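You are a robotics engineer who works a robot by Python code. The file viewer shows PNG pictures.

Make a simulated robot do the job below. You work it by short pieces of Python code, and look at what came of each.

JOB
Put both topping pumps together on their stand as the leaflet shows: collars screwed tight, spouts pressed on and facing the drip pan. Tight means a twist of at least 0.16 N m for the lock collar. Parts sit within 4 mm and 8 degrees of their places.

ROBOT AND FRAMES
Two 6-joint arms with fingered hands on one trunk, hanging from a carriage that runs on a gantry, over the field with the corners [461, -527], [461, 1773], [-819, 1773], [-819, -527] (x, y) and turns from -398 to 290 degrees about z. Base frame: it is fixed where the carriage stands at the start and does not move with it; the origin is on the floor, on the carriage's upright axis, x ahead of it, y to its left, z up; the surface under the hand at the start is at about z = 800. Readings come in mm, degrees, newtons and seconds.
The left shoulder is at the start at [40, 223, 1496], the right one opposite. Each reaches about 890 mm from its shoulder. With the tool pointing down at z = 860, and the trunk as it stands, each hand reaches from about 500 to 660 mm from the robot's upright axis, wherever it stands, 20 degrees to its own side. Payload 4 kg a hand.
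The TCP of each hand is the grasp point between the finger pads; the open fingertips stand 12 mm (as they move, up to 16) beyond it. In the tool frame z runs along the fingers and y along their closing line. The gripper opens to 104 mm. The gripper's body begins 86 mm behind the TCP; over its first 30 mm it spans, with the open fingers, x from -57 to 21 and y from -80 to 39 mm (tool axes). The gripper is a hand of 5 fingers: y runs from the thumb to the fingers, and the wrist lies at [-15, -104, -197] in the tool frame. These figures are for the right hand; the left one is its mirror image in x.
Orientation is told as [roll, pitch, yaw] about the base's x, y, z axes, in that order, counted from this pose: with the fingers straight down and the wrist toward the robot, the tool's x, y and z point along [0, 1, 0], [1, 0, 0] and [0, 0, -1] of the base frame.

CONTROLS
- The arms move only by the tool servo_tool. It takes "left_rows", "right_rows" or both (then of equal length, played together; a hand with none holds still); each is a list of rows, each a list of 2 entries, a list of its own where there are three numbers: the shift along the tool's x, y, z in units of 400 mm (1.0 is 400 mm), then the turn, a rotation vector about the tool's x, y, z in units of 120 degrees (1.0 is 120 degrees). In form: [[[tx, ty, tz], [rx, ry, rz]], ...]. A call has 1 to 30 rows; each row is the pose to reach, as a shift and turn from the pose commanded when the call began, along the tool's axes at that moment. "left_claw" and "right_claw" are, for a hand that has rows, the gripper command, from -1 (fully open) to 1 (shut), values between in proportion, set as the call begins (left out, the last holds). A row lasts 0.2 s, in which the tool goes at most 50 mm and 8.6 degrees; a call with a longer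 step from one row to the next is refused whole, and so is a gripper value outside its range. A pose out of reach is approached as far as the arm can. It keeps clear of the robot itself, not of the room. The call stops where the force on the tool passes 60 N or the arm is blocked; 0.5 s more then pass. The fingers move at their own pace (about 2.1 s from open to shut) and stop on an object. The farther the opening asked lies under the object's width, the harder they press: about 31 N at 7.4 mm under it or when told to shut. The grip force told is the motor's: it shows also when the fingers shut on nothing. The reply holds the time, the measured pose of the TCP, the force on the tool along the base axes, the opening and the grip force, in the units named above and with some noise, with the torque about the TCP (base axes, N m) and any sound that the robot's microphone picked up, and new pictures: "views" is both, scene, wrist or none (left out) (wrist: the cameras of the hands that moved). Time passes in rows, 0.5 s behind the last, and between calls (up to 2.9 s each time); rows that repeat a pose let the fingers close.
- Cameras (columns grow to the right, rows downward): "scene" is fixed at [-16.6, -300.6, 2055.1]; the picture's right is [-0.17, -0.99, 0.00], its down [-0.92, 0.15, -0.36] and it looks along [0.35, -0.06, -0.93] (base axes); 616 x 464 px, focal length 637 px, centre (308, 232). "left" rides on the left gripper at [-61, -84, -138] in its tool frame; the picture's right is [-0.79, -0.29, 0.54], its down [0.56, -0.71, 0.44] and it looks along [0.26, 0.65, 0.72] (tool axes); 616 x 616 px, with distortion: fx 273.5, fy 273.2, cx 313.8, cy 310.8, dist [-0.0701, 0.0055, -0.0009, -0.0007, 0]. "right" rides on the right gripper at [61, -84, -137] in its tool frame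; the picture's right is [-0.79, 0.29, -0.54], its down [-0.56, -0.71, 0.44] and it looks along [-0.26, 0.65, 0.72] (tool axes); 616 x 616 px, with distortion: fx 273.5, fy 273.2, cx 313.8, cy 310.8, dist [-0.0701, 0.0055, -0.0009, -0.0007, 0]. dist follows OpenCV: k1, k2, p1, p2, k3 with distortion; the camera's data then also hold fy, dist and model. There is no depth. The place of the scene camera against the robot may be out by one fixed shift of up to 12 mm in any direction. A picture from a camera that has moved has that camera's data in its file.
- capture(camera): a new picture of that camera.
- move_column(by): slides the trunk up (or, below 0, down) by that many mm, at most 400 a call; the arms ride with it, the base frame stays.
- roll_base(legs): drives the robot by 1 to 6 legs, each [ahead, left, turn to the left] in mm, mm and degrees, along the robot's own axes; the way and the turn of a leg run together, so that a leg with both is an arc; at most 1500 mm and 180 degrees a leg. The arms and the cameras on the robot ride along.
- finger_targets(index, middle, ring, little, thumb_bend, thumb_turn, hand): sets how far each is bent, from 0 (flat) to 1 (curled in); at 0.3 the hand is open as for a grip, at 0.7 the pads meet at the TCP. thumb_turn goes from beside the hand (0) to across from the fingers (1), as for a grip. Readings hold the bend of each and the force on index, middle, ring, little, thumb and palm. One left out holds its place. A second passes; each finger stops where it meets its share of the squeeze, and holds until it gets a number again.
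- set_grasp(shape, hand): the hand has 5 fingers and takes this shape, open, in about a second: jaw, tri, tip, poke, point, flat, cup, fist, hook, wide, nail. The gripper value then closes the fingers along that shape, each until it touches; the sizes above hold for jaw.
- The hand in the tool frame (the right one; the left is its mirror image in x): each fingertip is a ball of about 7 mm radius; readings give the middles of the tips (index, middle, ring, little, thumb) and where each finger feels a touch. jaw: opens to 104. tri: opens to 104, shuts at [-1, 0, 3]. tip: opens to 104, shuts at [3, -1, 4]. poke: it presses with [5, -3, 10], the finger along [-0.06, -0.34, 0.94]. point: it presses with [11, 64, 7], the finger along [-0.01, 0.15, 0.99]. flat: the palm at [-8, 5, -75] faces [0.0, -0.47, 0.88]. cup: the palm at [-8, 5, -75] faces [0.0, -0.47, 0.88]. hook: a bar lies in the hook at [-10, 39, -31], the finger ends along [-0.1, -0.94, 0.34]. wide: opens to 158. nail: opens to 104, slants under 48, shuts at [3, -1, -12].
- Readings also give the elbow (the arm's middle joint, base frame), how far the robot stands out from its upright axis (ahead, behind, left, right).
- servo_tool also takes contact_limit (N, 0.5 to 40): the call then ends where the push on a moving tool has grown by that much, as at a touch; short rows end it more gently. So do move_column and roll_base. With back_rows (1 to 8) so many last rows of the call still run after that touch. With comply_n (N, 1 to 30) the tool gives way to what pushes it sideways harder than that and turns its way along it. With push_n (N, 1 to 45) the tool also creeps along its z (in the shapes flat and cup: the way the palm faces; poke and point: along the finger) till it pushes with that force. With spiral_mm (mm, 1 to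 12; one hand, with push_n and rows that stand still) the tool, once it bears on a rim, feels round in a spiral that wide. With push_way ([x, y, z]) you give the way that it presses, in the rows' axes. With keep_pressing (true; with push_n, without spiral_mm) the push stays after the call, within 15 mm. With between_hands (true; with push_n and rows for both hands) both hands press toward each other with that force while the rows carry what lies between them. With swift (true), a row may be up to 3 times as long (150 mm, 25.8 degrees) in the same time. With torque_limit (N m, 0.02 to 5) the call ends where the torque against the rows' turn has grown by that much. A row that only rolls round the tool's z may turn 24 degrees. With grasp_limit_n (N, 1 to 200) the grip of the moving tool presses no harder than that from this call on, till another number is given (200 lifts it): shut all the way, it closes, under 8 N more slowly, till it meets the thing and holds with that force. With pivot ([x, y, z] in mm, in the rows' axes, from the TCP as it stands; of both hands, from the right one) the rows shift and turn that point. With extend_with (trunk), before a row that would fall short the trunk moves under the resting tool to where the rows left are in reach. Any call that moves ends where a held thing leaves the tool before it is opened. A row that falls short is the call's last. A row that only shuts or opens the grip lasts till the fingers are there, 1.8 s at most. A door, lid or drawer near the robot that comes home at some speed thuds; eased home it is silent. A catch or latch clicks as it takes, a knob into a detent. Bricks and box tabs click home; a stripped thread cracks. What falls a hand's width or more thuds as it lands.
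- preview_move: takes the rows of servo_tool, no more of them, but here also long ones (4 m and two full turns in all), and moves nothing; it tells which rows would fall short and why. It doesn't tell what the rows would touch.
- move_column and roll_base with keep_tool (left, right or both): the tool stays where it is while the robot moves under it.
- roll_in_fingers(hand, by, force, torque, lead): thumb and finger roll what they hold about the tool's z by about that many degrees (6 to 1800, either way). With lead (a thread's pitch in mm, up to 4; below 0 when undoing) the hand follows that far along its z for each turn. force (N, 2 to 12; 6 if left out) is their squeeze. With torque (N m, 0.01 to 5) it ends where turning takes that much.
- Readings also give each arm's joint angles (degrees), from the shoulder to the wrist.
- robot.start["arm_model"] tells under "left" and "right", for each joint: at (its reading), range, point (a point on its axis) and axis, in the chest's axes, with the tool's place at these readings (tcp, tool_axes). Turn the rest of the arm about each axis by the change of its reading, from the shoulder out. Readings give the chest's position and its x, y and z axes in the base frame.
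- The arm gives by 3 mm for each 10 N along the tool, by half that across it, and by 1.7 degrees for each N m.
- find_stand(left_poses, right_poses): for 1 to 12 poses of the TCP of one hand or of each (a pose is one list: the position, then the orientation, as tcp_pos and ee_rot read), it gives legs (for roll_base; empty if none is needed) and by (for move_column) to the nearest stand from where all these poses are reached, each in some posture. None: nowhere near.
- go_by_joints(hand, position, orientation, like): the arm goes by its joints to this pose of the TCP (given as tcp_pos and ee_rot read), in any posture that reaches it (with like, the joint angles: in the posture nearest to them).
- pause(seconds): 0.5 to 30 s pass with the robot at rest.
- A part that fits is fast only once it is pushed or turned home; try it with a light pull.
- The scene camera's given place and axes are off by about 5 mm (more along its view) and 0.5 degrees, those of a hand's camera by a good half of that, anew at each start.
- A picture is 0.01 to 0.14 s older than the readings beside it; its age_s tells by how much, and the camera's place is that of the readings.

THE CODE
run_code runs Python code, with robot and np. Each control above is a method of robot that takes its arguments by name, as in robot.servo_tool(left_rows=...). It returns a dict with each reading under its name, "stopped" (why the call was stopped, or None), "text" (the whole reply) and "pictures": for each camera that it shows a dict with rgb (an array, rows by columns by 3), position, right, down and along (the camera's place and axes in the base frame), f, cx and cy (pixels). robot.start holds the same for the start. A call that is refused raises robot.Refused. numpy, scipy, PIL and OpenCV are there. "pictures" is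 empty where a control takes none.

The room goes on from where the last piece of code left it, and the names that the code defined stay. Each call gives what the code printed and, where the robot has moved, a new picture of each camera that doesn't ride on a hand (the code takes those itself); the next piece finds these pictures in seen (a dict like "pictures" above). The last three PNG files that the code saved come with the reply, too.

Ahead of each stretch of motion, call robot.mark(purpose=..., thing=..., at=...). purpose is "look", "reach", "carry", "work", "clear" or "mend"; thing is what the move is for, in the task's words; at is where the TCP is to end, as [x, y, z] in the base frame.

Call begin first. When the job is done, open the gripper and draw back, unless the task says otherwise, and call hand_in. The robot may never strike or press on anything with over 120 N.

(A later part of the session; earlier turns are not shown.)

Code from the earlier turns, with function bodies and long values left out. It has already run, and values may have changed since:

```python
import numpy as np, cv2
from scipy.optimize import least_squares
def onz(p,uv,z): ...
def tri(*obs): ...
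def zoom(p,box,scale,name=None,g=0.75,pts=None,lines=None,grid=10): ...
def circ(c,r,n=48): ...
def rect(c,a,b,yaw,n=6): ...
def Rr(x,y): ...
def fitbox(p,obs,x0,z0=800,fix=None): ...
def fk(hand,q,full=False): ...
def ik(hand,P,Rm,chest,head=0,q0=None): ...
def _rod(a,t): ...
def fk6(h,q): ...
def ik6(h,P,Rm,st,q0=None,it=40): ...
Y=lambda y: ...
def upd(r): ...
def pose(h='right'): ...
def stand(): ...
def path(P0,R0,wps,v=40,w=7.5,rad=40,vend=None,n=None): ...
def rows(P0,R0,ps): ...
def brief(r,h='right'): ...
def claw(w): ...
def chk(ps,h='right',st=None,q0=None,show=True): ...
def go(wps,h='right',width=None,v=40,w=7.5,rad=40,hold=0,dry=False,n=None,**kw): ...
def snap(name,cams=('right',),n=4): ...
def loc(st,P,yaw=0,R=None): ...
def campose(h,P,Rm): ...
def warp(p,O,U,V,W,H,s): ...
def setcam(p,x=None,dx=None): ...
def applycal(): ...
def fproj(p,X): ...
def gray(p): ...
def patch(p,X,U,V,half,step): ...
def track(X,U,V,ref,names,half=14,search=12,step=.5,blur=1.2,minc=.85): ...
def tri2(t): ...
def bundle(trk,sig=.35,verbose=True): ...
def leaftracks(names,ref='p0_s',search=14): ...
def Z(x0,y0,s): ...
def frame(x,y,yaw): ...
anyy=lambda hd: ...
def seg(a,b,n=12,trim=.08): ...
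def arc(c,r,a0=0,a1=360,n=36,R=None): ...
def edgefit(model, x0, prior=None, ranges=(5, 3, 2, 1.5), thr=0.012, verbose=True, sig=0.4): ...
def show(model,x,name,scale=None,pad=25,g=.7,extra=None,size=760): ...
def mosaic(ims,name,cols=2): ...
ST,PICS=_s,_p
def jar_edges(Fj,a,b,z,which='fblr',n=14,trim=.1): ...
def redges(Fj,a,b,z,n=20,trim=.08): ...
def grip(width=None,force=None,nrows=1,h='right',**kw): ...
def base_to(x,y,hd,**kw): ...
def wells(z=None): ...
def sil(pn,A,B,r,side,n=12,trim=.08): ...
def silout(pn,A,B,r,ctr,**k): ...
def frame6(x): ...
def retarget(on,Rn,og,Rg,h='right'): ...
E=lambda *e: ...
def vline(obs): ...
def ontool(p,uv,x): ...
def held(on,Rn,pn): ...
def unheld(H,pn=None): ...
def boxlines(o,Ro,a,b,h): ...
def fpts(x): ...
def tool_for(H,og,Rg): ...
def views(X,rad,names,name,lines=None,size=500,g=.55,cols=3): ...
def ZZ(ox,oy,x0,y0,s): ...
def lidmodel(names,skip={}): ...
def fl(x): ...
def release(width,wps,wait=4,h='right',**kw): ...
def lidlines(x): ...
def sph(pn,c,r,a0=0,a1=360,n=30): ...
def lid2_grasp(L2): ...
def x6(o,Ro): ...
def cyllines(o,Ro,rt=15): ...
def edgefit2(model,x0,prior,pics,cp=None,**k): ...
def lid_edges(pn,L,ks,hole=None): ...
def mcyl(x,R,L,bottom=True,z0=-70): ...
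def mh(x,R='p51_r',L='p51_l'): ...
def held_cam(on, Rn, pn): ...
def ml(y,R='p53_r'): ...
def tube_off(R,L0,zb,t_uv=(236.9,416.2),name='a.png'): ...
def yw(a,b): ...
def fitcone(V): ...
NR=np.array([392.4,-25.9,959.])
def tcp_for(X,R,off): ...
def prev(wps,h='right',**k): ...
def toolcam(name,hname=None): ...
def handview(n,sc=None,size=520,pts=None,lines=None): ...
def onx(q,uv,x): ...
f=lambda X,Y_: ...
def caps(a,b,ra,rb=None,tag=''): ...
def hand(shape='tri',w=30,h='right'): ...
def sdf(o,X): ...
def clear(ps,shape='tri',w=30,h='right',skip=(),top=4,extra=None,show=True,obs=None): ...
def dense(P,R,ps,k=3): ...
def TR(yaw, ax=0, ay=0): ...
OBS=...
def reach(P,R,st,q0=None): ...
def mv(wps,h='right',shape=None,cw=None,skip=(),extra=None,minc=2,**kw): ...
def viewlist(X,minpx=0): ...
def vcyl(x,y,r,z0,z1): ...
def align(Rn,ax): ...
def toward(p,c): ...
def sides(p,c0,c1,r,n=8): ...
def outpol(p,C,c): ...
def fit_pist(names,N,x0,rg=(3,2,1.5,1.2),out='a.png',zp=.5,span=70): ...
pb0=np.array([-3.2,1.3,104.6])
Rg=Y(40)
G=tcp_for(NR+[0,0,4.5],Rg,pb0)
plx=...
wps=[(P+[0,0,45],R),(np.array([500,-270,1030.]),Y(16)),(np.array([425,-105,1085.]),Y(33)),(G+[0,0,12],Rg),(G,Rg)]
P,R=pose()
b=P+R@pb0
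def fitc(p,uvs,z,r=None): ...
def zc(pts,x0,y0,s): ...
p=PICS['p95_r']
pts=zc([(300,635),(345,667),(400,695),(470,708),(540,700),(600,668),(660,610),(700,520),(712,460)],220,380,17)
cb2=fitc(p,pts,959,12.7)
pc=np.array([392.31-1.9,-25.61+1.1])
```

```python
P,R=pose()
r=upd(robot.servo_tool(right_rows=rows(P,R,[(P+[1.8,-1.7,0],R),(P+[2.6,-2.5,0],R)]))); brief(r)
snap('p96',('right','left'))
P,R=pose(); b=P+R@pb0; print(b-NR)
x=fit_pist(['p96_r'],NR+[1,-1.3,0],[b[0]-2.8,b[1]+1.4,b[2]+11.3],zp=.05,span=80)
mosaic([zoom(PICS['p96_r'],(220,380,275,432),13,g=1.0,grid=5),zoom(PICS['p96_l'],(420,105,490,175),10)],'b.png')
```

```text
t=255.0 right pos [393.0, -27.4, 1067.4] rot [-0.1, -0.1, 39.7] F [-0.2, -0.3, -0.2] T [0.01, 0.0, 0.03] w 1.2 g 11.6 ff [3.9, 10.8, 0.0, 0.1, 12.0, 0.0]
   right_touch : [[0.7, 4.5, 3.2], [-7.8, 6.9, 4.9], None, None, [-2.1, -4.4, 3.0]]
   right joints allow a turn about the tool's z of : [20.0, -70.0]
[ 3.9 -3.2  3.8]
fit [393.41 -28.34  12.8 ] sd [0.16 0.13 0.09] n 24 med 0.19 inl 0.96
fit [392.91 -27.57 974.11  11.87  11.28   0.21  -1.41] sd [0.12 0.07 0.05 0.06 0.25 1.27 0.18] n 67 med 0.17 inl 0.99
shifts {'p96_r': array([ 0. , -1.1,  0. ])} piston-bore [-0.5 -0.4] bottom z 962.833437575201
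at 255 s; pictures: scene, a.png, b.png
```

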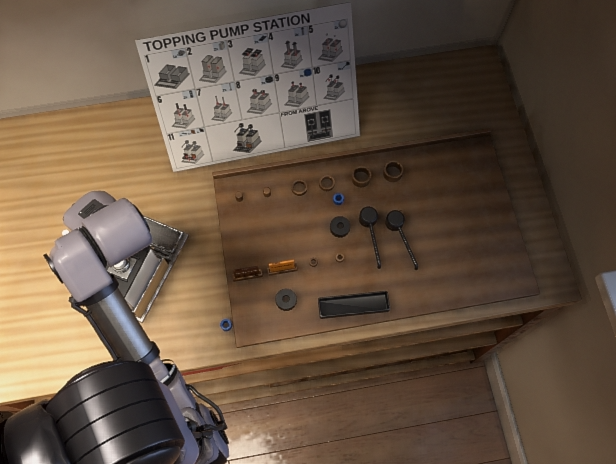

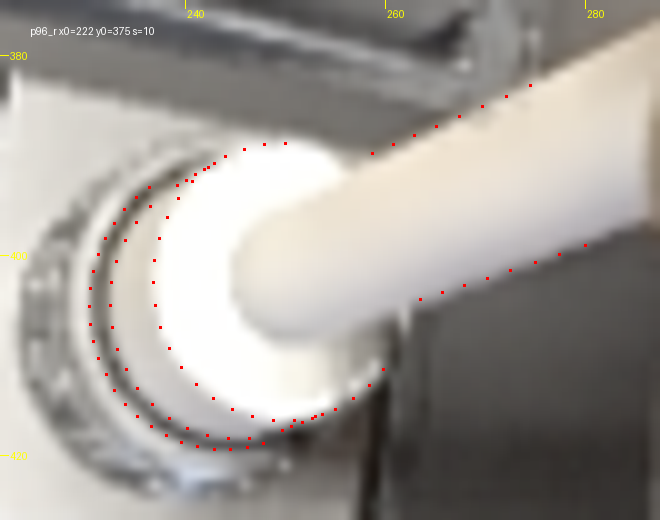

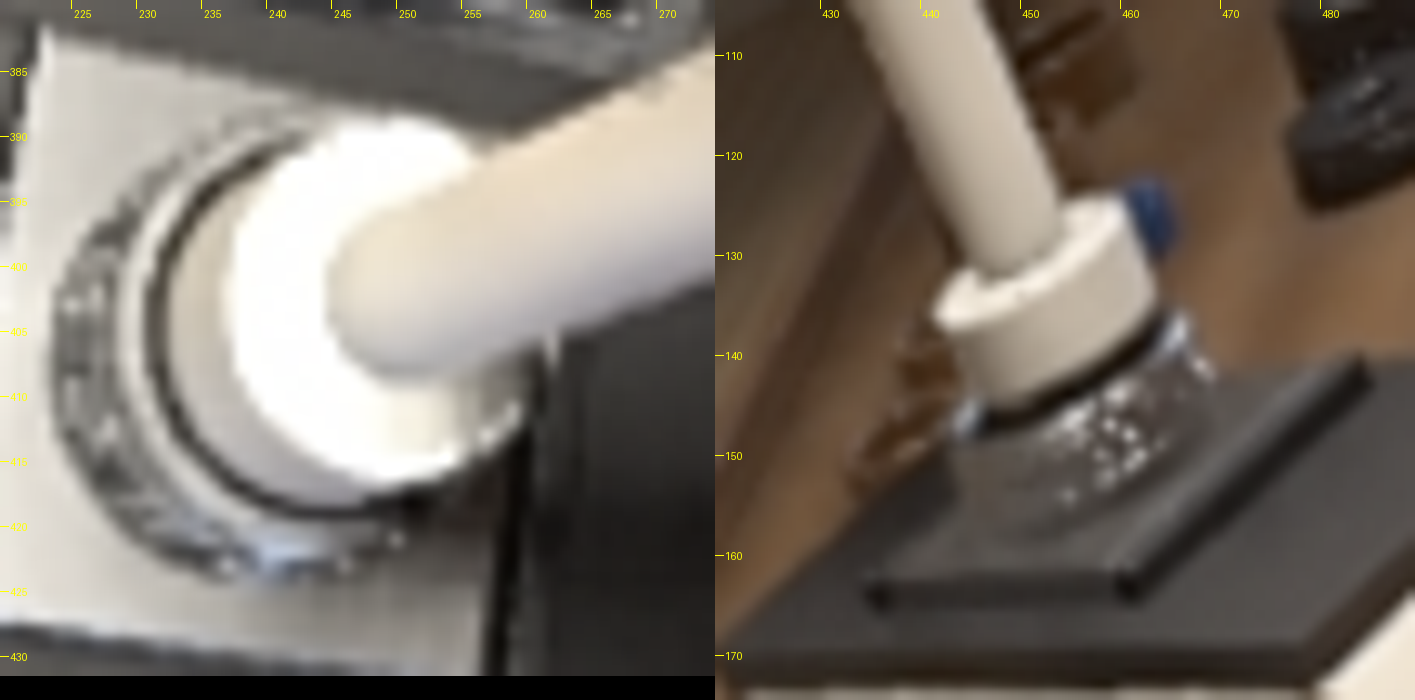

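```python
P,R=pose(); d=np.array([.3,.3,0]); e=np.array([-1.2,2.2,0])
ps=[(P+d+e*np.clip((z-14)/48,0,1)+[0,0,-z],R) for z in (2,4,7,11,18,26,34,42,50,57,62,66,70)]
r=upd(robot.servo_tool(right_rows=rows(P,R,ps),contact_limit=2.5)); brief(r)
snap('p97',('right','left'))
mosaic([zoom(PICS['p97_r'],(220,340,340,450),6),zoom(PICS['p97_l'],(400,70,500,180),6)],'a.png')
views([309.7,-313.4,822],32,['p79_r','p80_r','p20_r','p24_r','p85_l','p72_s'],'b.png')
```

```text
t=258.8 right pos [393.7, -24.7, 1004.4] rot [-0.1, -0.1, 39.7] F [-0.1, -0.2, 0.0] T [0.02, 0.03, 0.04] w 2.0 g 12.3 ff [3.6, 12.5, 0.0, 0.1, 12.7, 0.0]
   STOPPED: stopped in row 13 (right hand): the force on the tool changed by as much as was asked; the commanded pose now lies on the row's line, as far along as the tool got
   right_touch : [[0.8, 3.7, 2.7], [-6.9, 5.3, 4.3], None, None, [-2.7, -5.0, 2.9]]
   right joints allow a turn about the tool's z of : [20.0, -80.0]
   stopped in row 13 (right hand) : the force on the tool changed by as much as was asked; the commanded pose now lies on the row's line, as far along as the tool got
at 259 s; pictures: scene, a.png, b.png
```

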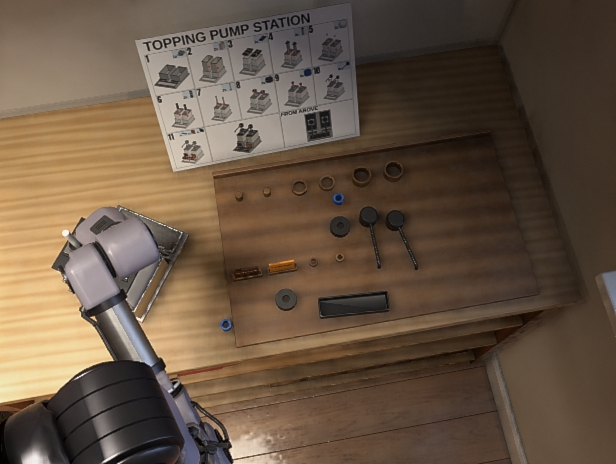

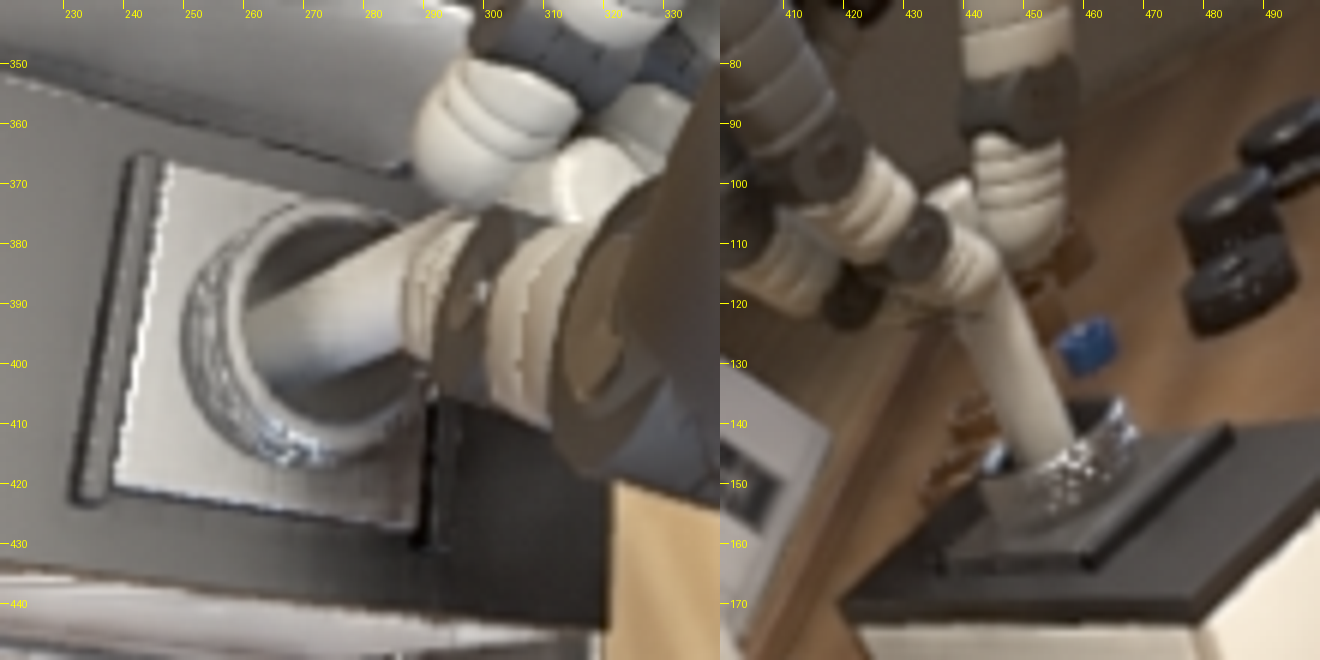

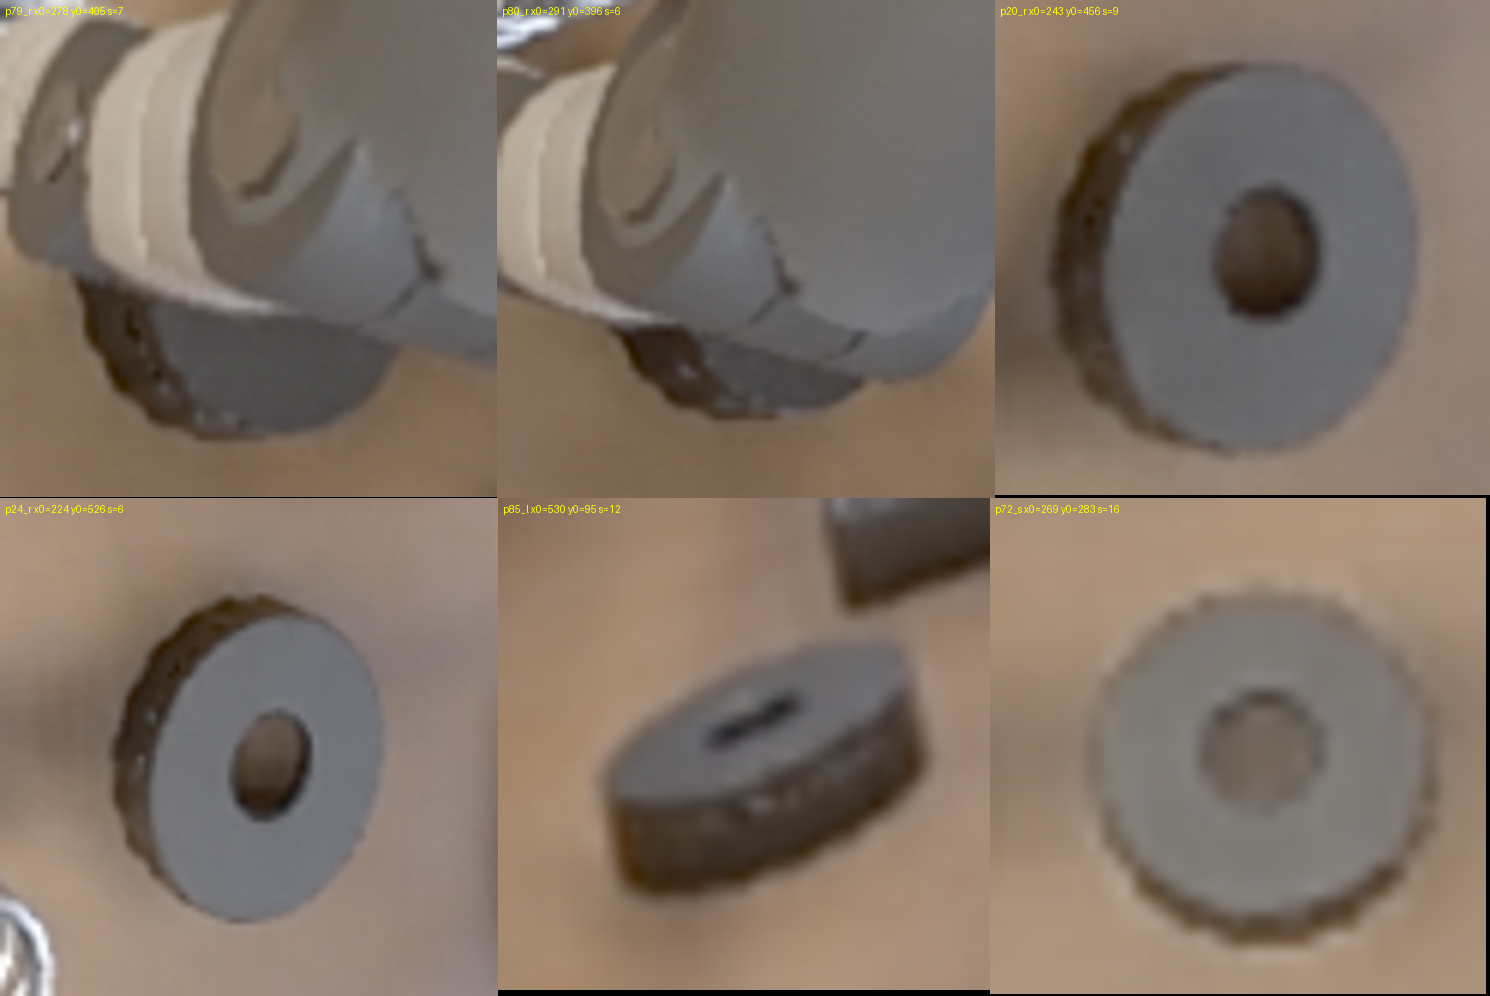

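```python
P,R=pose()
robot.mark(purpose='clear',thing='second plunger',at=list(P+[0,0,45]))
r=release(30,[(P+[0,0,45],R)],wait=3)
snap('p98',('right','left'))
OBS['rodR']=('cyl',392.6,-26,8,950,1014)
mosaic([zoom(PICS['p98_r'],(220,340,340,450),6),zoom(PICS['p98_l'],(400,70,500,180),6)],'a.png')
for nm,c in (('col2',[445.1,-449.3,820.5]),('col1',[309.7,-313.4,820.5])):
    for yaw in (-20,-10,0,10,20,30,40):
        Rs=Y(yaw); Gs=tcp_for(c,Rs,[4.4,0,3.7]); o=clear((Gs,Rs),'tip',58,skip=('table','board',nm),show=False)
        print(nm,yaw,o[:2],reach(Gs,Rs,stand()))
```

```text
chk right rows 6 err 0.0 margin (13, 5) qend [ -6.2   0.1 130.6  11.9 -89.  -16.4] elbow ymin -146.0 xmax 39.0 zmin 1107.0
t=261.5 right pos [391.4, -23.9, 1049.4] rot [-0.1, -0.1, 39.7] F [-0.3, 0.8, 0.0] T [0.01, 0.04, 0.01] w 31.1 g 0.1 ff [0.0, 0.0, 0.1, 0.0, 0.0, 0.0]
   right joints allow a turn about the tool's z of : [20.0, -70.0]
col2 -20 [(5.0, 'ring2', 'index', 0), (10.7, 'head1', 'ring', 0)] (array([-15.,  39.,  64.,  16., -23.,  45.]), 0.0, 44)
col2 -10 [(4.5, 'ring2', 'index', 0), (12.1, 'head1', 'ring', 0)] (array([-15.,  41.,  64.,  34., -20.,  23.]), 0.0, 44)
col2 0 [(7.0, 'ring2', 'index', 0), (15.1, 'head1', 'ring', 0)] (array([-14.,  44.,  63.,  57., -21.,  -5.]), 0.0, 43)
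col2 10 [(12.1, 'ring2', 'index', 0), (17.9, 'head1', 'ring', 0)] (array([-12.,  47.,  60.,  80., -25., -34.]), 0.0, 40)
col2 20 [(18.8, 'ring2', 'index', 0), (19.7, 'head1', 'ring', 0)] (array([ -7.,  48.,  52.,  95., -33., -59.]), 0.0, 32)
col2 30 [(20.8, 'head1', 'ring', 0), (26.1, 'ring2', 'index', 0)] (array([  1.,  48.,  41., 101., -44., -78.]), 0.0, 21)
col2 40 [(22.7, 'head1', 'ring', 0), (29.6, 'ring2', 'ring', 0)] (array([ 14.,  47.,  23., 100., -56., -96.]), 10.9, 3)
col1 -20 [(6.5, 'labO', 'index', 0), (41.0, 'pan', 'little', 0)] (array([-37.,  26.,  92., -21., -33.,  76.]), 0.0, 29)
col1 -10 [(5.2, 'labO', 'index', 0), (37.6, 'labB', 'index', 0)] (array([-39.,  28.,  91., -16., -26.,  66.]), 0.0, 27)
col1 0 [(5.5, 'labO', 'index', 0), (29.2, 'labB', 'index', 0)] (array([-39.,  31.,  91.,  -7., -20.,  52.]), 0.0, 27)
col1 10 [(7.2, 'labO', 'index', 0), (21.9, 'labB', 'index', 0)] (array([-40.,  33.,  92.,   9., -17.,  32.]), 0.0, 26)
col1 20 [(10.3, 'labO', 'index', 0), (16.9, 'labB', 'index', 0)] (array([-40.,  37.,  94.,  30., -16.,   7.]), 0.0, 26)
col1 30 [(14.8, 'labO', 'index', 0), (15.8, 'labB', 'index', 0)] (array([-40.,  41.,  94.,  53., -17., -18.]), 0.0, 26)
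col1 40 [(19.0, 'labB', 'index', 0), (19.0, 'labO', 'ring', 0)] (array([-38.,  46.,  93.,  74., -21., -42.]), 0.0, 28)
at 261 s; pictures: scene, a.png
```

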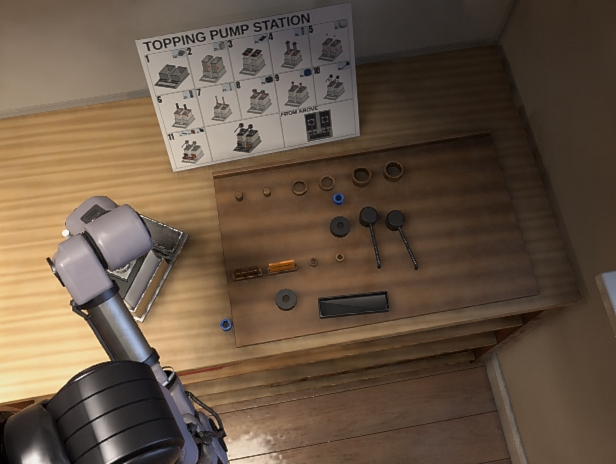

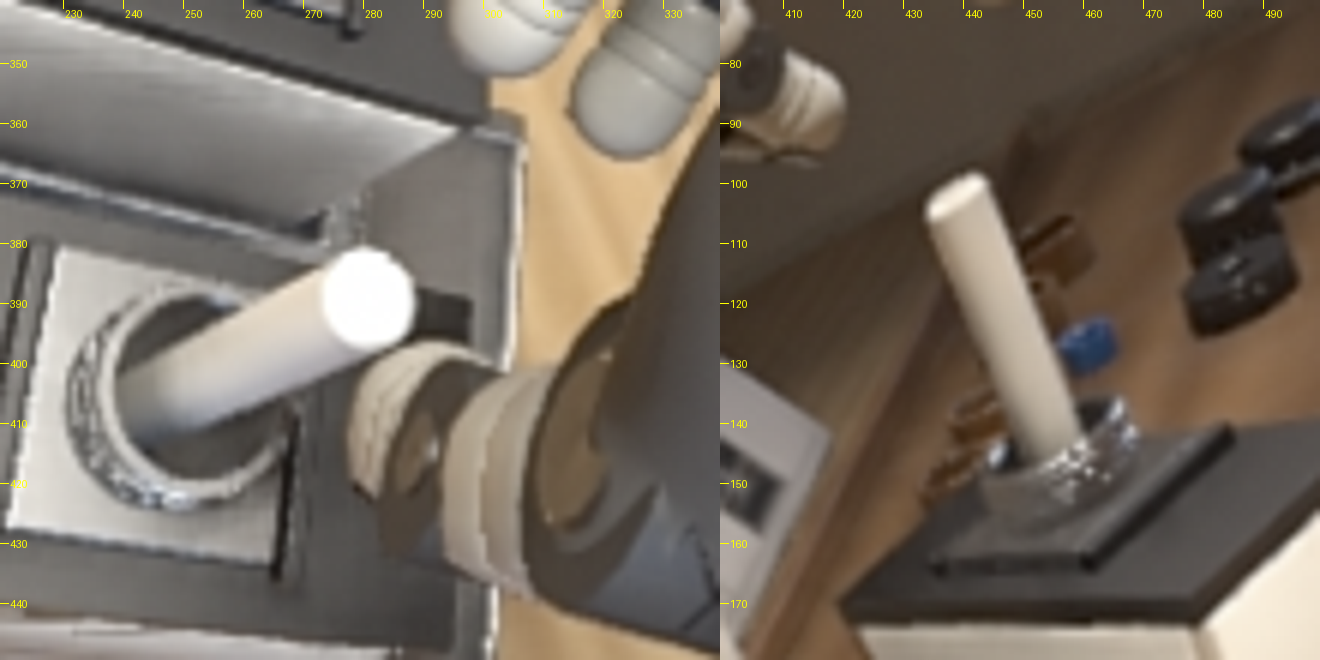

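```python
print('rod R top',tri((PICS['p98_r'],[280.8,389.2]),(PICS['p98_l'],[439.2,102.2])))
Rs=Y(12); Gs=tcp_for([445.1,-449.3,820.5],Rs,[4.4,0,3.7])
robot.mark(purpose='reach',thing='first lock collar',at=list(Gs))
r=upd(robot.set_grasp(shape='tip',hand='right')); brief(r); print(r['right_fingertips'],r['right_bend'])
P,R=pose()
wps=[(np.array([420,-200,1010.]),Y(25)),(Gs+[0,25,85],Rs),(Gs+[0,0,42],Rs)]
ps=mv(wps,dry=True,cw=70)
```

```text
rod R top (array([ 392.7,  -27.3, 1013.1]), [0.7, 0.42])
t=262.4 right pos [391.5, -23.9, 1049.2] rot [-0.1, -0.1, 39.7] F [-0.2, 0.5, -0.6] T [0.03, 0.0, -0.01] w 97.2 g 0.0 ff [0.0, 0.0, 0.0, 0.0, 0.0, 0.0]
[[11.4, 56.2, 4.2], [-9.9, -3.0, -45.6], [-25.8, -7.7, -56.1], [-42.1, -10.3, -62.2], [0.5, -58.3, 1.9]] [0.32, 0.92, 0.95, 0.96, 0.33, 0.98]
chk right rows 14 err 0.0 margin (13, 0) qend [-20.8  53.4  71.   76.8 -23.  -22.5] elbow ymin -451.0 xmax 96.0 zmin 1109.0
clear [(27.3, 'rodR', 'indextip', 3), (33.2, 'col2', 'indextip', 41), (37.9, 'ring2', 'indextip', 41), (43.3, 'board', 'indextip', 41)]
at 263 s; pictures: scene
```

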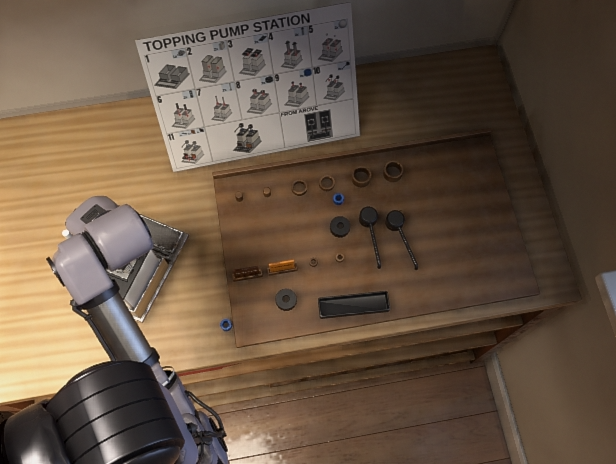

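```python
r=mv(wps,width=60,cw=70); print(r['right_fingertips'])
snap('p99',('right','left'))
views([445.1,-449.3,820],45,['p99_r','p99_l'],'a.png',lines=vcyl(445.1,-449.3,21,812.5,827.5)+[circ([445.1,-449.3,827.5],7.5)],size=800)
```

```text
chk right rows 14 err 0.0 margin (13, 0) qend [-20.8  53.4  71.   76.8 -23.  -22.5] elbow ymin -451.0 xmax 96.0 zmin 1109.0
clear [(27.3, 'rodR', 'indextip', 3), (33.2, 'col2', 'indextip', 41), (37.9, 'ring2', 'indextip', 41), (43.3, 'board', 'indextip', 41)]
t=268.1 right pos [448.5, -456.2, 867.0] rot [0.0, 0.2, 12.1] F [0.7, 0.7, 0.0] T [0.01, 0.02, 0.02] w 59.0 g 0.1 ff [0.1, 0.0, 0.0, 0.0, 0.0, 0.1]
   right joints allow a turn about the tool's z of : [0.0, 0.0]
[[8.8, 36.6, 3.5], [-10.1, -3.9, -46.5], [-25.7, -6.6, -55.1], [-42.1, -10.3, -62.2], [0.3, -37.4, 3.1]]
at 268 s; pictures: scene, a.png
```

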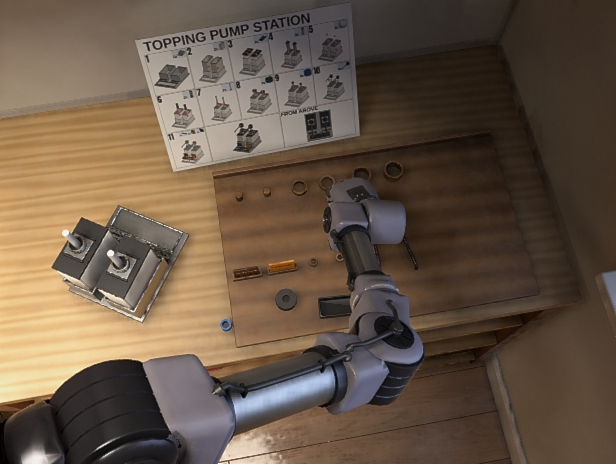

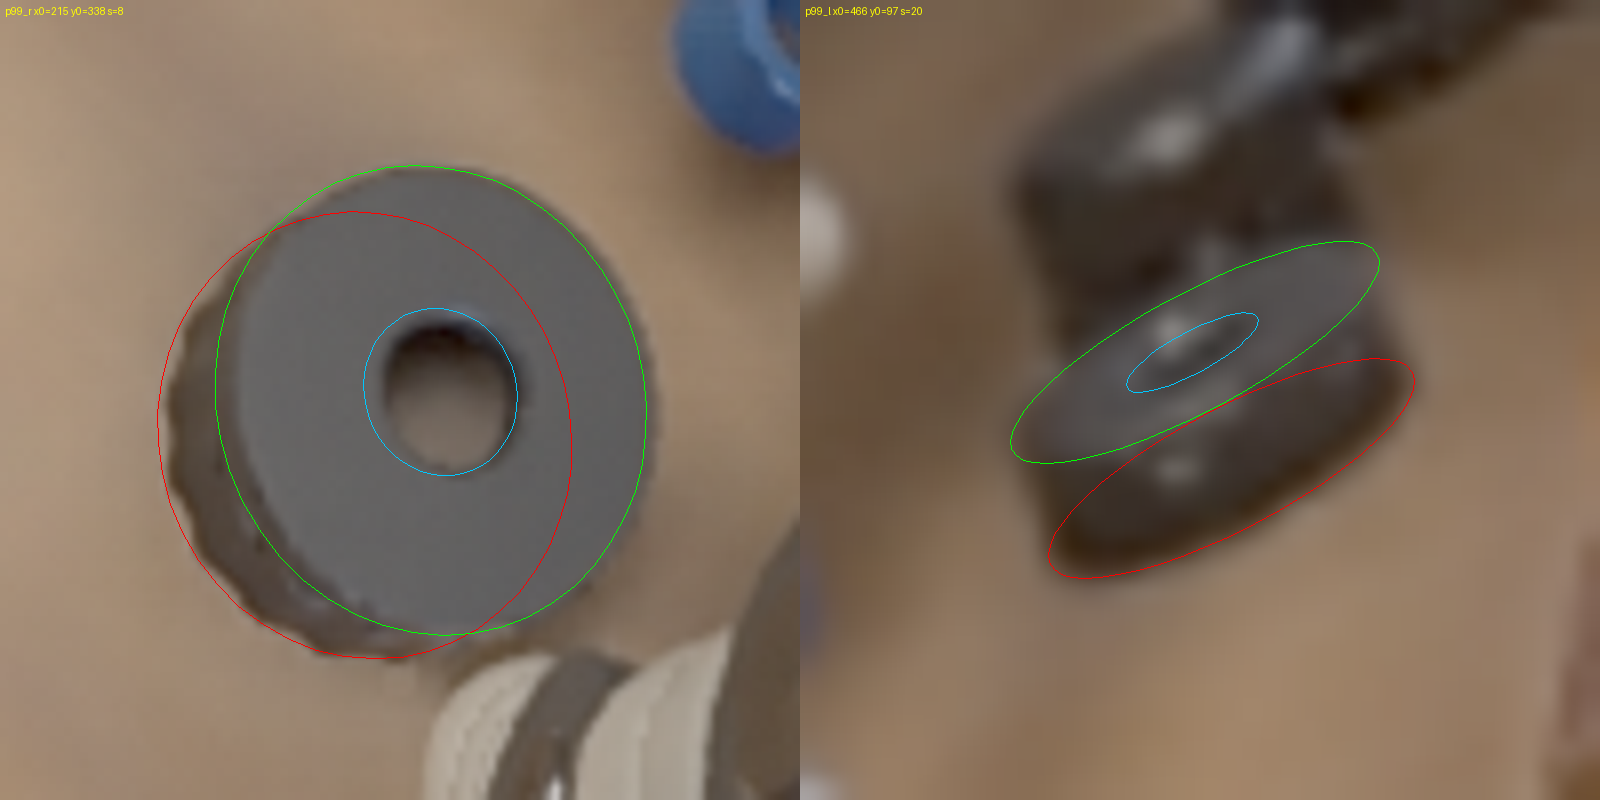

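```python
n='p99_r'; p=PICS[n]
def mcol(x,n=n):
    p=PICS[n]; c=np.array([x[0],x[1],x[2]]); a=toward(p,c)
    return [(n,arc(c,x[3],a+95,a+225,24),0),(n,arc(c,x[3],a-60,a+30,14),0),(n,arc(c,x[4],a+90,a+270,20),0),(n,arc([x[0],x[1],812.6],x[5],a-70,a+70,20),0)]
x=edgefit(mcol,[445.3,-450.5,827.5,20.5,7,21],[3,3,1.5,1,1,1],(3,2,1.5))
show(mcol,x,'a.png'); CO=x
print(ST['r']['right_joint angles'])
Gs=tcp_for([x[0],x[1],820.3],Rs,[4.6,0,3.5]); print(Gs)
OBS['col2']=('cyl',x[0],x[1],21,812,x[2])
ps=mv([(Gs+[0,0,20],Rs),(Gs,Rs)],v=18,rad=8,dry=True,minc=0)
```

```text
fit [ 445.74 -450.29  828.4    20.64    6.25   21.27] sd [0.29 0.14 0.6  0.09 0.09 0.25] n 78 med 0.15 inl 0.95
[-20.7, 53.7, 0.0, 70.7, 77.5, -23.3, -22.8]
[ 446.7 -454.8  823.8]
chk right rows 5 err 0.0 margin (38, 4) qend [-10.6  47.2  57.6  84.2 -26.3 -40.4] elbow ymin -407.0 xmax 118.0 zmin 1218.0
clear [(0.9, 'board', 'indextip', 14), (8.6, 'col2', 'thumbtip', 10), (11.1, 'table', 'indextip', 14), (11.8, 'ring2', 'index', 14)]
at 268 s; pictures: scene, a.png
```

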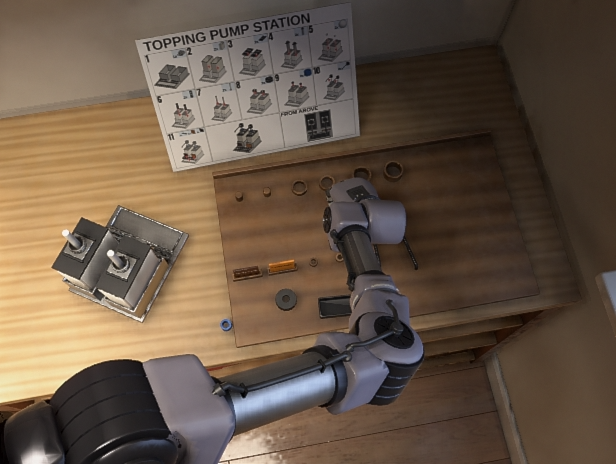

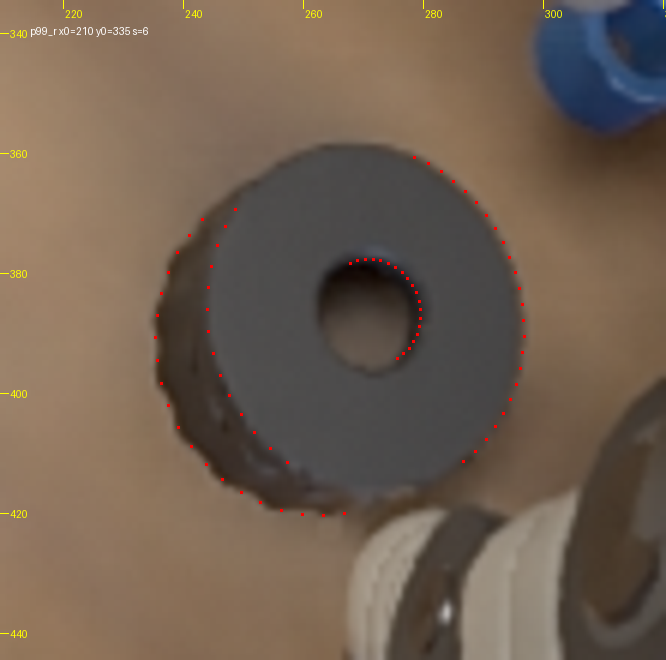

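```python
Gs[2]=825.3
r=mv([(Gs+[0,0,20],Rs),(Gs,Rs)],v=18,rad=8,minc=0,width=54); print(r['right_fingertips'])
snap('p100',('right',))
P,R=pose(); c=P+R@[4.6,0,0]
x=edgefit(lambda x:mcol(x,'p100_r')[:3],CO,[3,3,.05,.2,.2,.1],(4,2,1.5)); print('collar in tool',R.T@(x[:3]-P))
show(lambda x:mcol(x,'p100_r'),x,'a.png',pad=40)
```

```text
chk right rows 4 err 0.0 margin (38, 3) qend [-10.9  47.4  58.2  83.9 -26.2 -39.7] elbow ymin -405.0 xmax 117.0 zmin 1219.0
clear [(2.4, 'board', 'indextip', 11), (6.1, 'col2', 'thumbtip', 8), (12.6, 'table', 'indextip', 11), (13.4, 'ring2', 'index', 11)]
t=269.4 right pos [446.3, -453.0, 826.3] rot [-0.1, 0.2, 12.1] F [-0.8, -0.6, 0.5] T [0.03, -0.03, 0.0] w 53.3 g 0.1 ff [0.1, 0.0, 0.1, 0.0, 0.0, 0.0]
   right joints allow a turn about the tool's z of : [0.0, 0.0]
[[8.3, 33.3, 4.7], [-10.1, -3.9, -46.5], [-25.7, -6.5, -56.1], [-42.2, -9.4, -60.9], [0.4, -35.1, 3.0]]
fit [ 445.77 -450.1   828.4    20.72    6.31   21.27] sd [0.08 0.08 0.05 0.06 0.08 0.1 ] n 49 med 0.14 inl 0.90
collar in tool [ 2.9  0.1 -2.1]
at 269 s; pictures: scene, a.png
```

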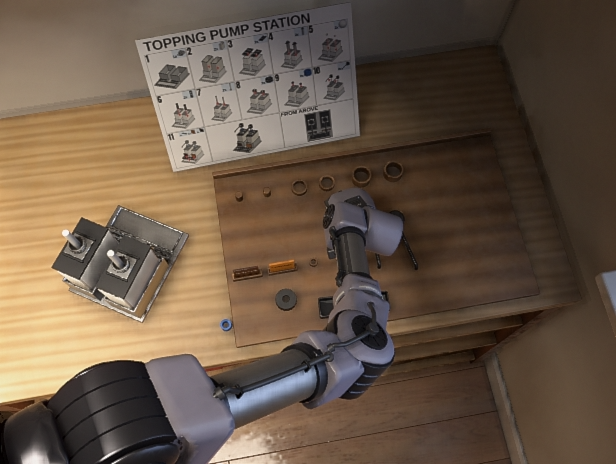

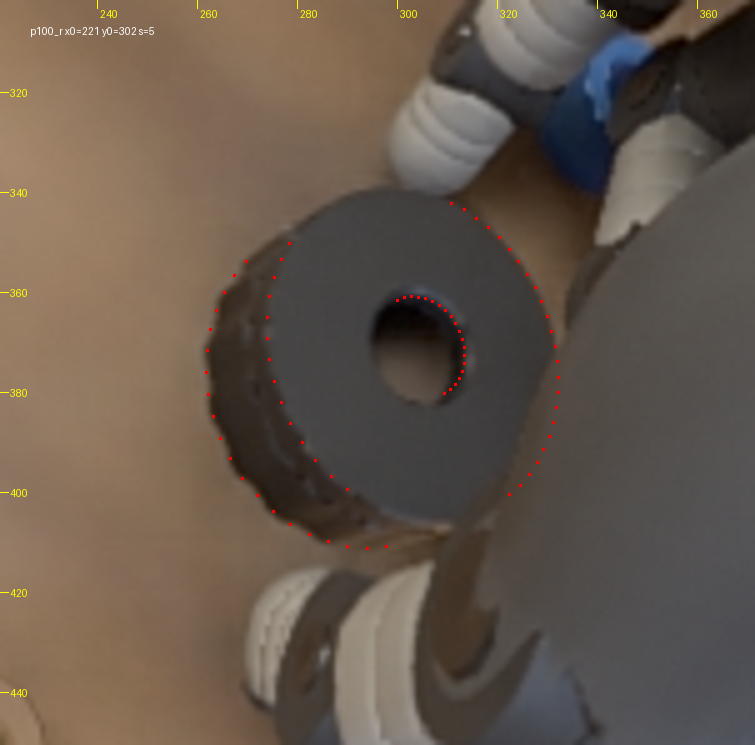

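```python
r=upd(robot.servo_tool(right_rows=[[[-1.3/400,0,1.3/400],[0,0,0]]]*5,right_claw=1.0,grasp_limit_n=10)); brief(r); print(r['right_fingertips'])
snap('p101',('right',))
P,R=pose()
x=edgefit(lambda x:mcol(x,'p101_r')[:3],x,[3,3,.05,.2,.2,.1],(4,2,1.5)); print('collar in tool',R.T@(x[:3]-P))
show(lambda x:mcol(x,'p101_r'),x,'a.png',pad=40)
```

```text
t=270.8 right pos [446.2, -453.2, 823.5] rot [-0.1, 0.2, 12.1] F [0.3, 0.7, 1.5] T [0.01, -0.04, 0.02] w 38.2 g 9.6 ff [10.1, 0.1, 0.0, 0.0, 8.6, 0.0]
   left_mean force : [0.05, 0.12, 0.05]
   right_mean force : [0.56, 0.69, 1.22]
   right_touch : [[6.7, 19.9, 4.1], None, None, None, [-0.1, -22.2, 2.1]]
   right joints allow a turn about the tool's z of : [0.0, -20.0]
[[8.0, 24.2, 3.6], [-10.0, -4.0, -51.1], [-26.2, -7.1, -58.0], [-42.7, -8.8, -64.1], [-1.2, -26.3, 4.2]]
fit [ 443.64 -451.15  828.4    20.76    6.29   21.27] sd [0.08 0.08 0.05 0.06 0.08 0.1 ] n 48 med 0.14 inl 0.94
collar in tool [ 2.5 -2.1 -4.9]
at 271 s; pictures: scene, a.png
```

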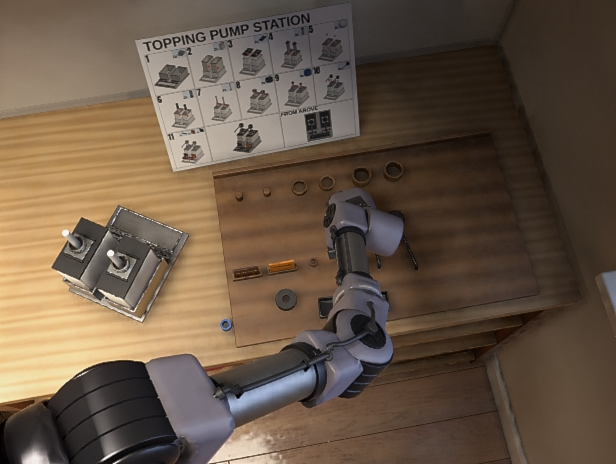

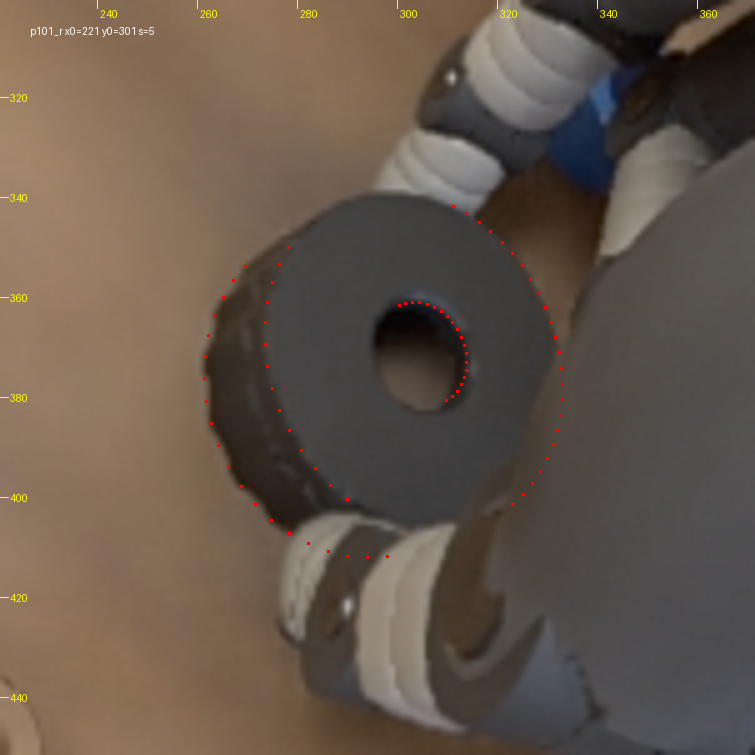

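```python
ct=np.array([2.8,-1.7,-4.5]); del OBS['col2']
RL=np.array([445.0,48.9,1013.6]); RR=np.array([392.7,-27.0,1013.3])
Rg=Y(54); G=tcp_for(RL+[0,0,8],Rg,ct); print(G)
cox=[(ct+[13*np.cos(a),13*np.sin(a),8],8.3,'collar') for a in np.arange(12)*np.pi/6]
wps=[(P+[0,4,50],R),(np.array([470,-280,960.]),Y(22)),(np.array([480,-60,1050.]),Y(45)),(G+[0,0,30],Rg),(G,Rg)]
robot.mark(purpose='carry',thing='first lock collar',at=list(G+[0,0,-50]))
r=mv(wps,extra=cox,skip=('board','table','rodL'),minc=0,rad=30); print(r['right_fingertips'])
snap('p102',('right','left'))
P,R=pose(); c=P+R@ct; print(c-RL)
L=[circ(c,20.7),circ(c,6.4),circ(RL,6),circ(c-[0,0,15.8],21.2)]
mosaic([zoom(PICS['p102_r'],(230,325,345,440),7,lines=L),zoom(PICS['p102_l'],(345,115,445,215),7,lines=L)],'a.png')
```

```text
[ 448.3   48.6 1017.1]
chk right rows 18 err 0.0 margin (17, 16) qend [  6.5  -5.8 111.5  14.6 -87.  -31.9] elbow ymin -424.0 xmax 126.0 zmin 1115.0
clear [(19.7, 'ring2', 'index', 0), (22.9, 'head1', 'ring', 0), (45.0, 'rodR', 'thumb', 53), (46.3, 'neckL', 'collar', 53)]
t=274.9 right pos [446.5, 46.7, 1017.8] rot [-0.1, -0.2, 54.2] F [0.1, 0.7, 0.2] T [-0.02, 0.0, -0.03] w 36.8 g 9.9 ff [9.2, 0.0, 0.1, 0.0, 9.2, 0.1]
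   right_touch : [[7.3, 20.3, 4.0], None, None, None, [0.5, -21.3, 3.2]]
   right joints allow a turn about the tool's z of : [10.0, -60.0]
[[8.0, 24.2, 3.6], [-10.0, -3.0, -59.1], [-27.3, -4.1, -64.7], [-42.1, -7.3, -70.3], [0.6, -26.4, 3.1]]
[-1.8 -1.9  8.7]
at 275 s; pictures: scene, a.png
```

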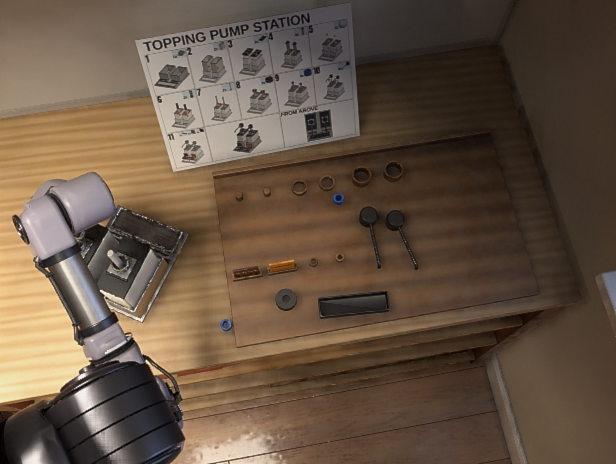

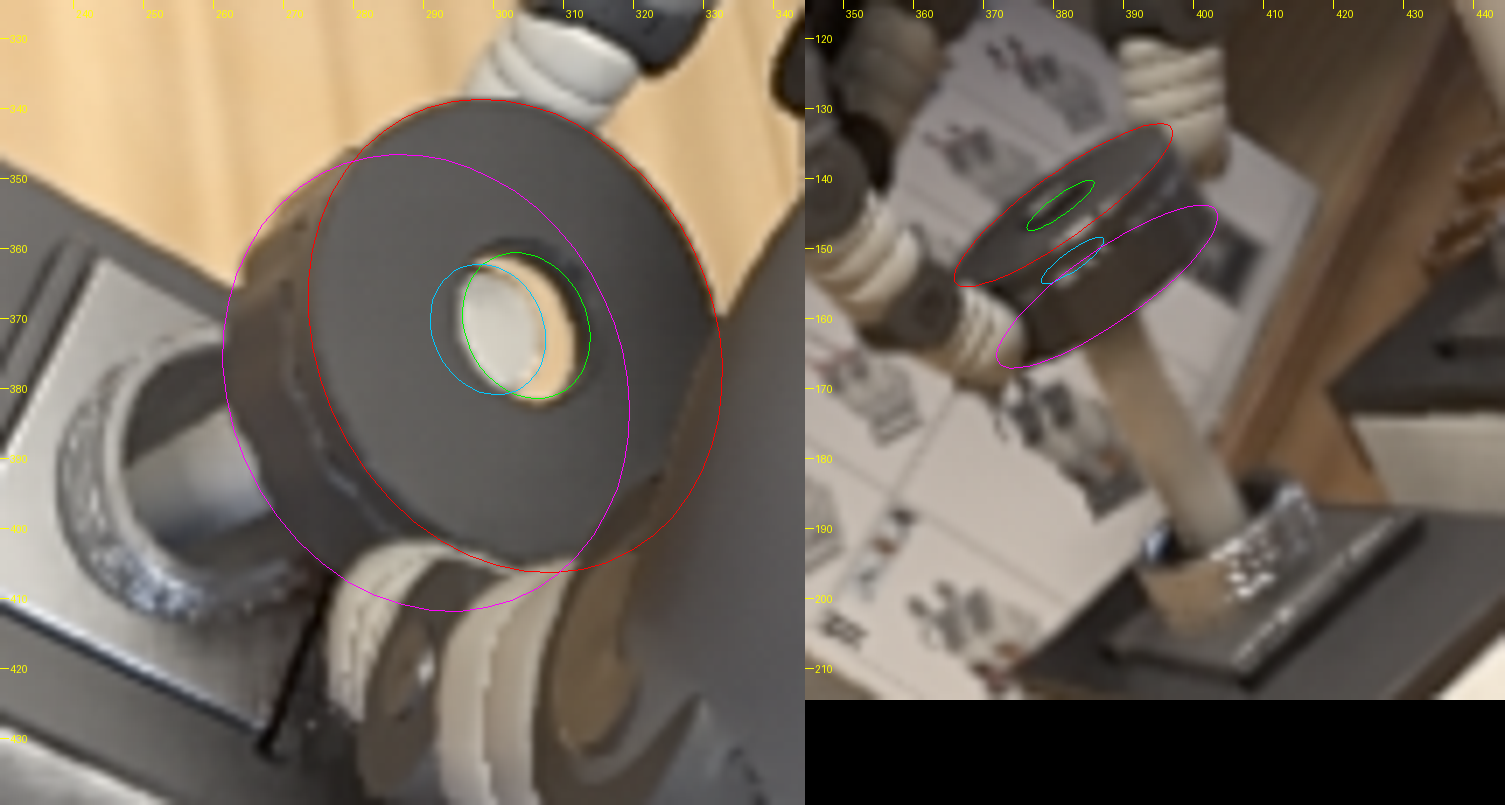

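```python
r=upd(robot.servo_tool(right_rows=rows(P,R,[(P+[1,1.3,-1.8],R),(P+[1.3,1.7,-3.5],R)]))); brief(r)
snap('p103',('right','left'))
P,R=pose(); c=P+R@ct; print(c-RL)
L=[circ(c,6.4),circ(c-[0,0,3],6.4),circ([c[0],c[1],1013.6],6)]
mosaic([zoom(PICS['p103_r'],(280,348,325,393),16,lines=L),zoom(PICS['p103_r'],(280,348,325,393),16)],'a.png')
```

```text
t=275.4 right pos [448.0, 47.8, 1015.1] rot [-0.1, -0.2, 54.2] F [-0.2, 0.5, -0.2] T [0.02, 0.04, 0.0] w 36.6 g 10.2 ff [9.2, 0.1, 0.1, 0.0, 9.1, 0.0]
   right_touch : [[6.7, 19.7, 3.9], None, None, None, [1.9, -21.3, 3.1]]
   right joints allow a turn about the tool's z of : [10.0, -60.0]
[-0.3 -0.8  6. ]
at 275 s; pictures: scene, a.png
```

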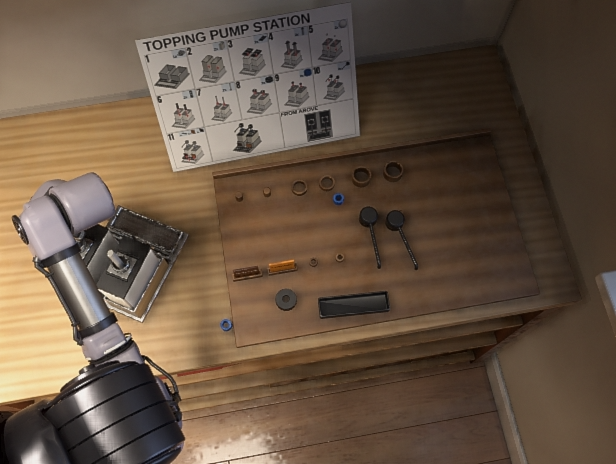

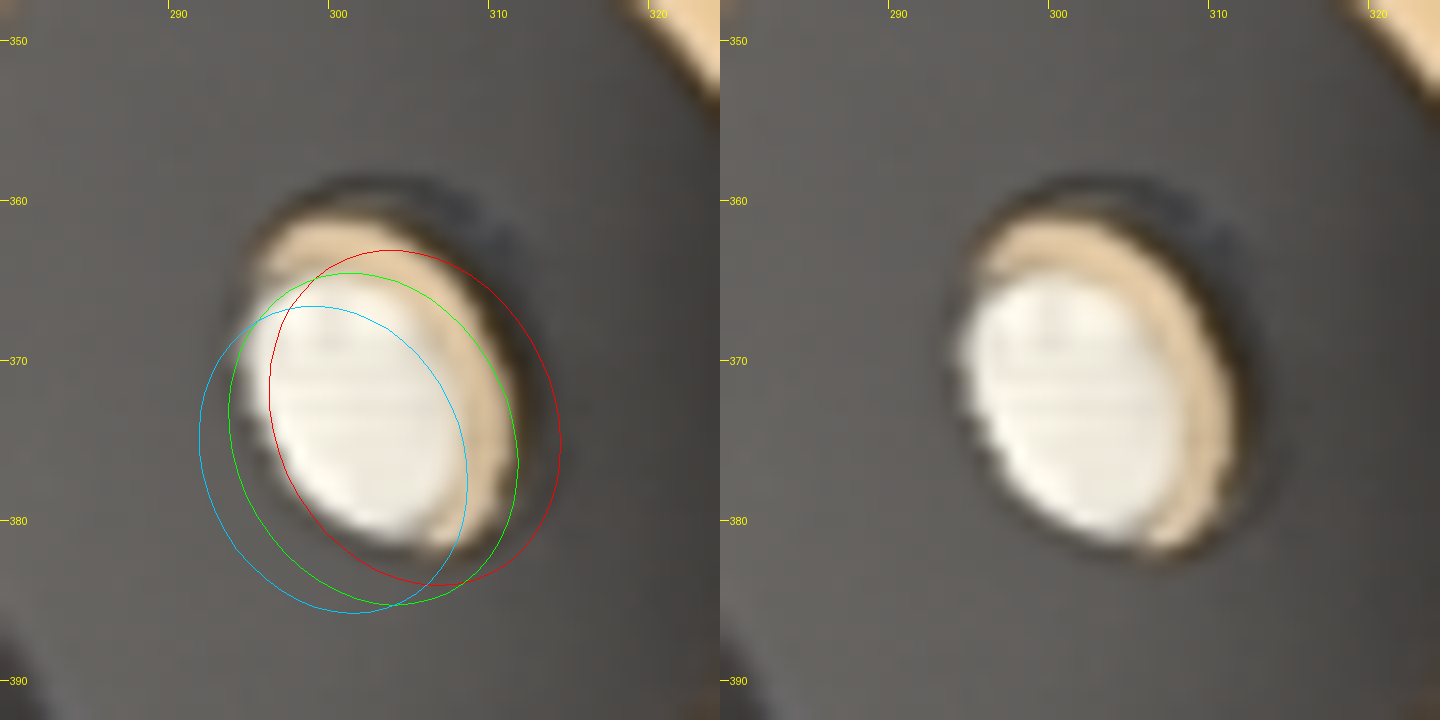

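```python
P,R=pose(); d=np.array([.3,.1,0]); e=np.array([-.8,1.3,0])
ps=[(P+d+e*np.clip((z-8)/25,0,1)+[0,0,-z],R) for z in (2,4,7,11,18,25,32,38,42,45,48,51,54,57)]
r=upd(robot.servo_tool(right_rows=rows(P,R,ps),contact_limit=3)); brief(r)
snap('p104',('right','left'))
mosaic([zoom(PICS['p104_r'],(230,305,380,445),5),zoom(PICS['p104_l'],(345,115,455,225),7)],'a.png')
```

```text
t=278.7 right pos [448.0, 50.5, 968.1] rot [-0.1, -0.1, 54.2] F [-0.8, 0.7, 1.2] T [-0.03, 0.04, 0.02] w 36.4 g 10.1 ff [9.8, 0.0, 0.1, 0.0, 10.1, 0.1]
   STOPPED: stopped in row 13 (right hand): the force on the tool changed by as much as was asked; the commanded pose now lies on the row's line, as far along as the tool got
   right_touch : [[6.8, 18.8, 3.4], None, None, None, [0.8, -22.0, 2.8]]
   right joints allow a turn about the tool's z of : [10.0, -80.0]
   stopped in row 13 (right hand) : the force on the tool changed by as much as was asked; the commanded pose now lies on the row's line, as far along as the tool got
at 279 s; pictures: scene, a.png
```

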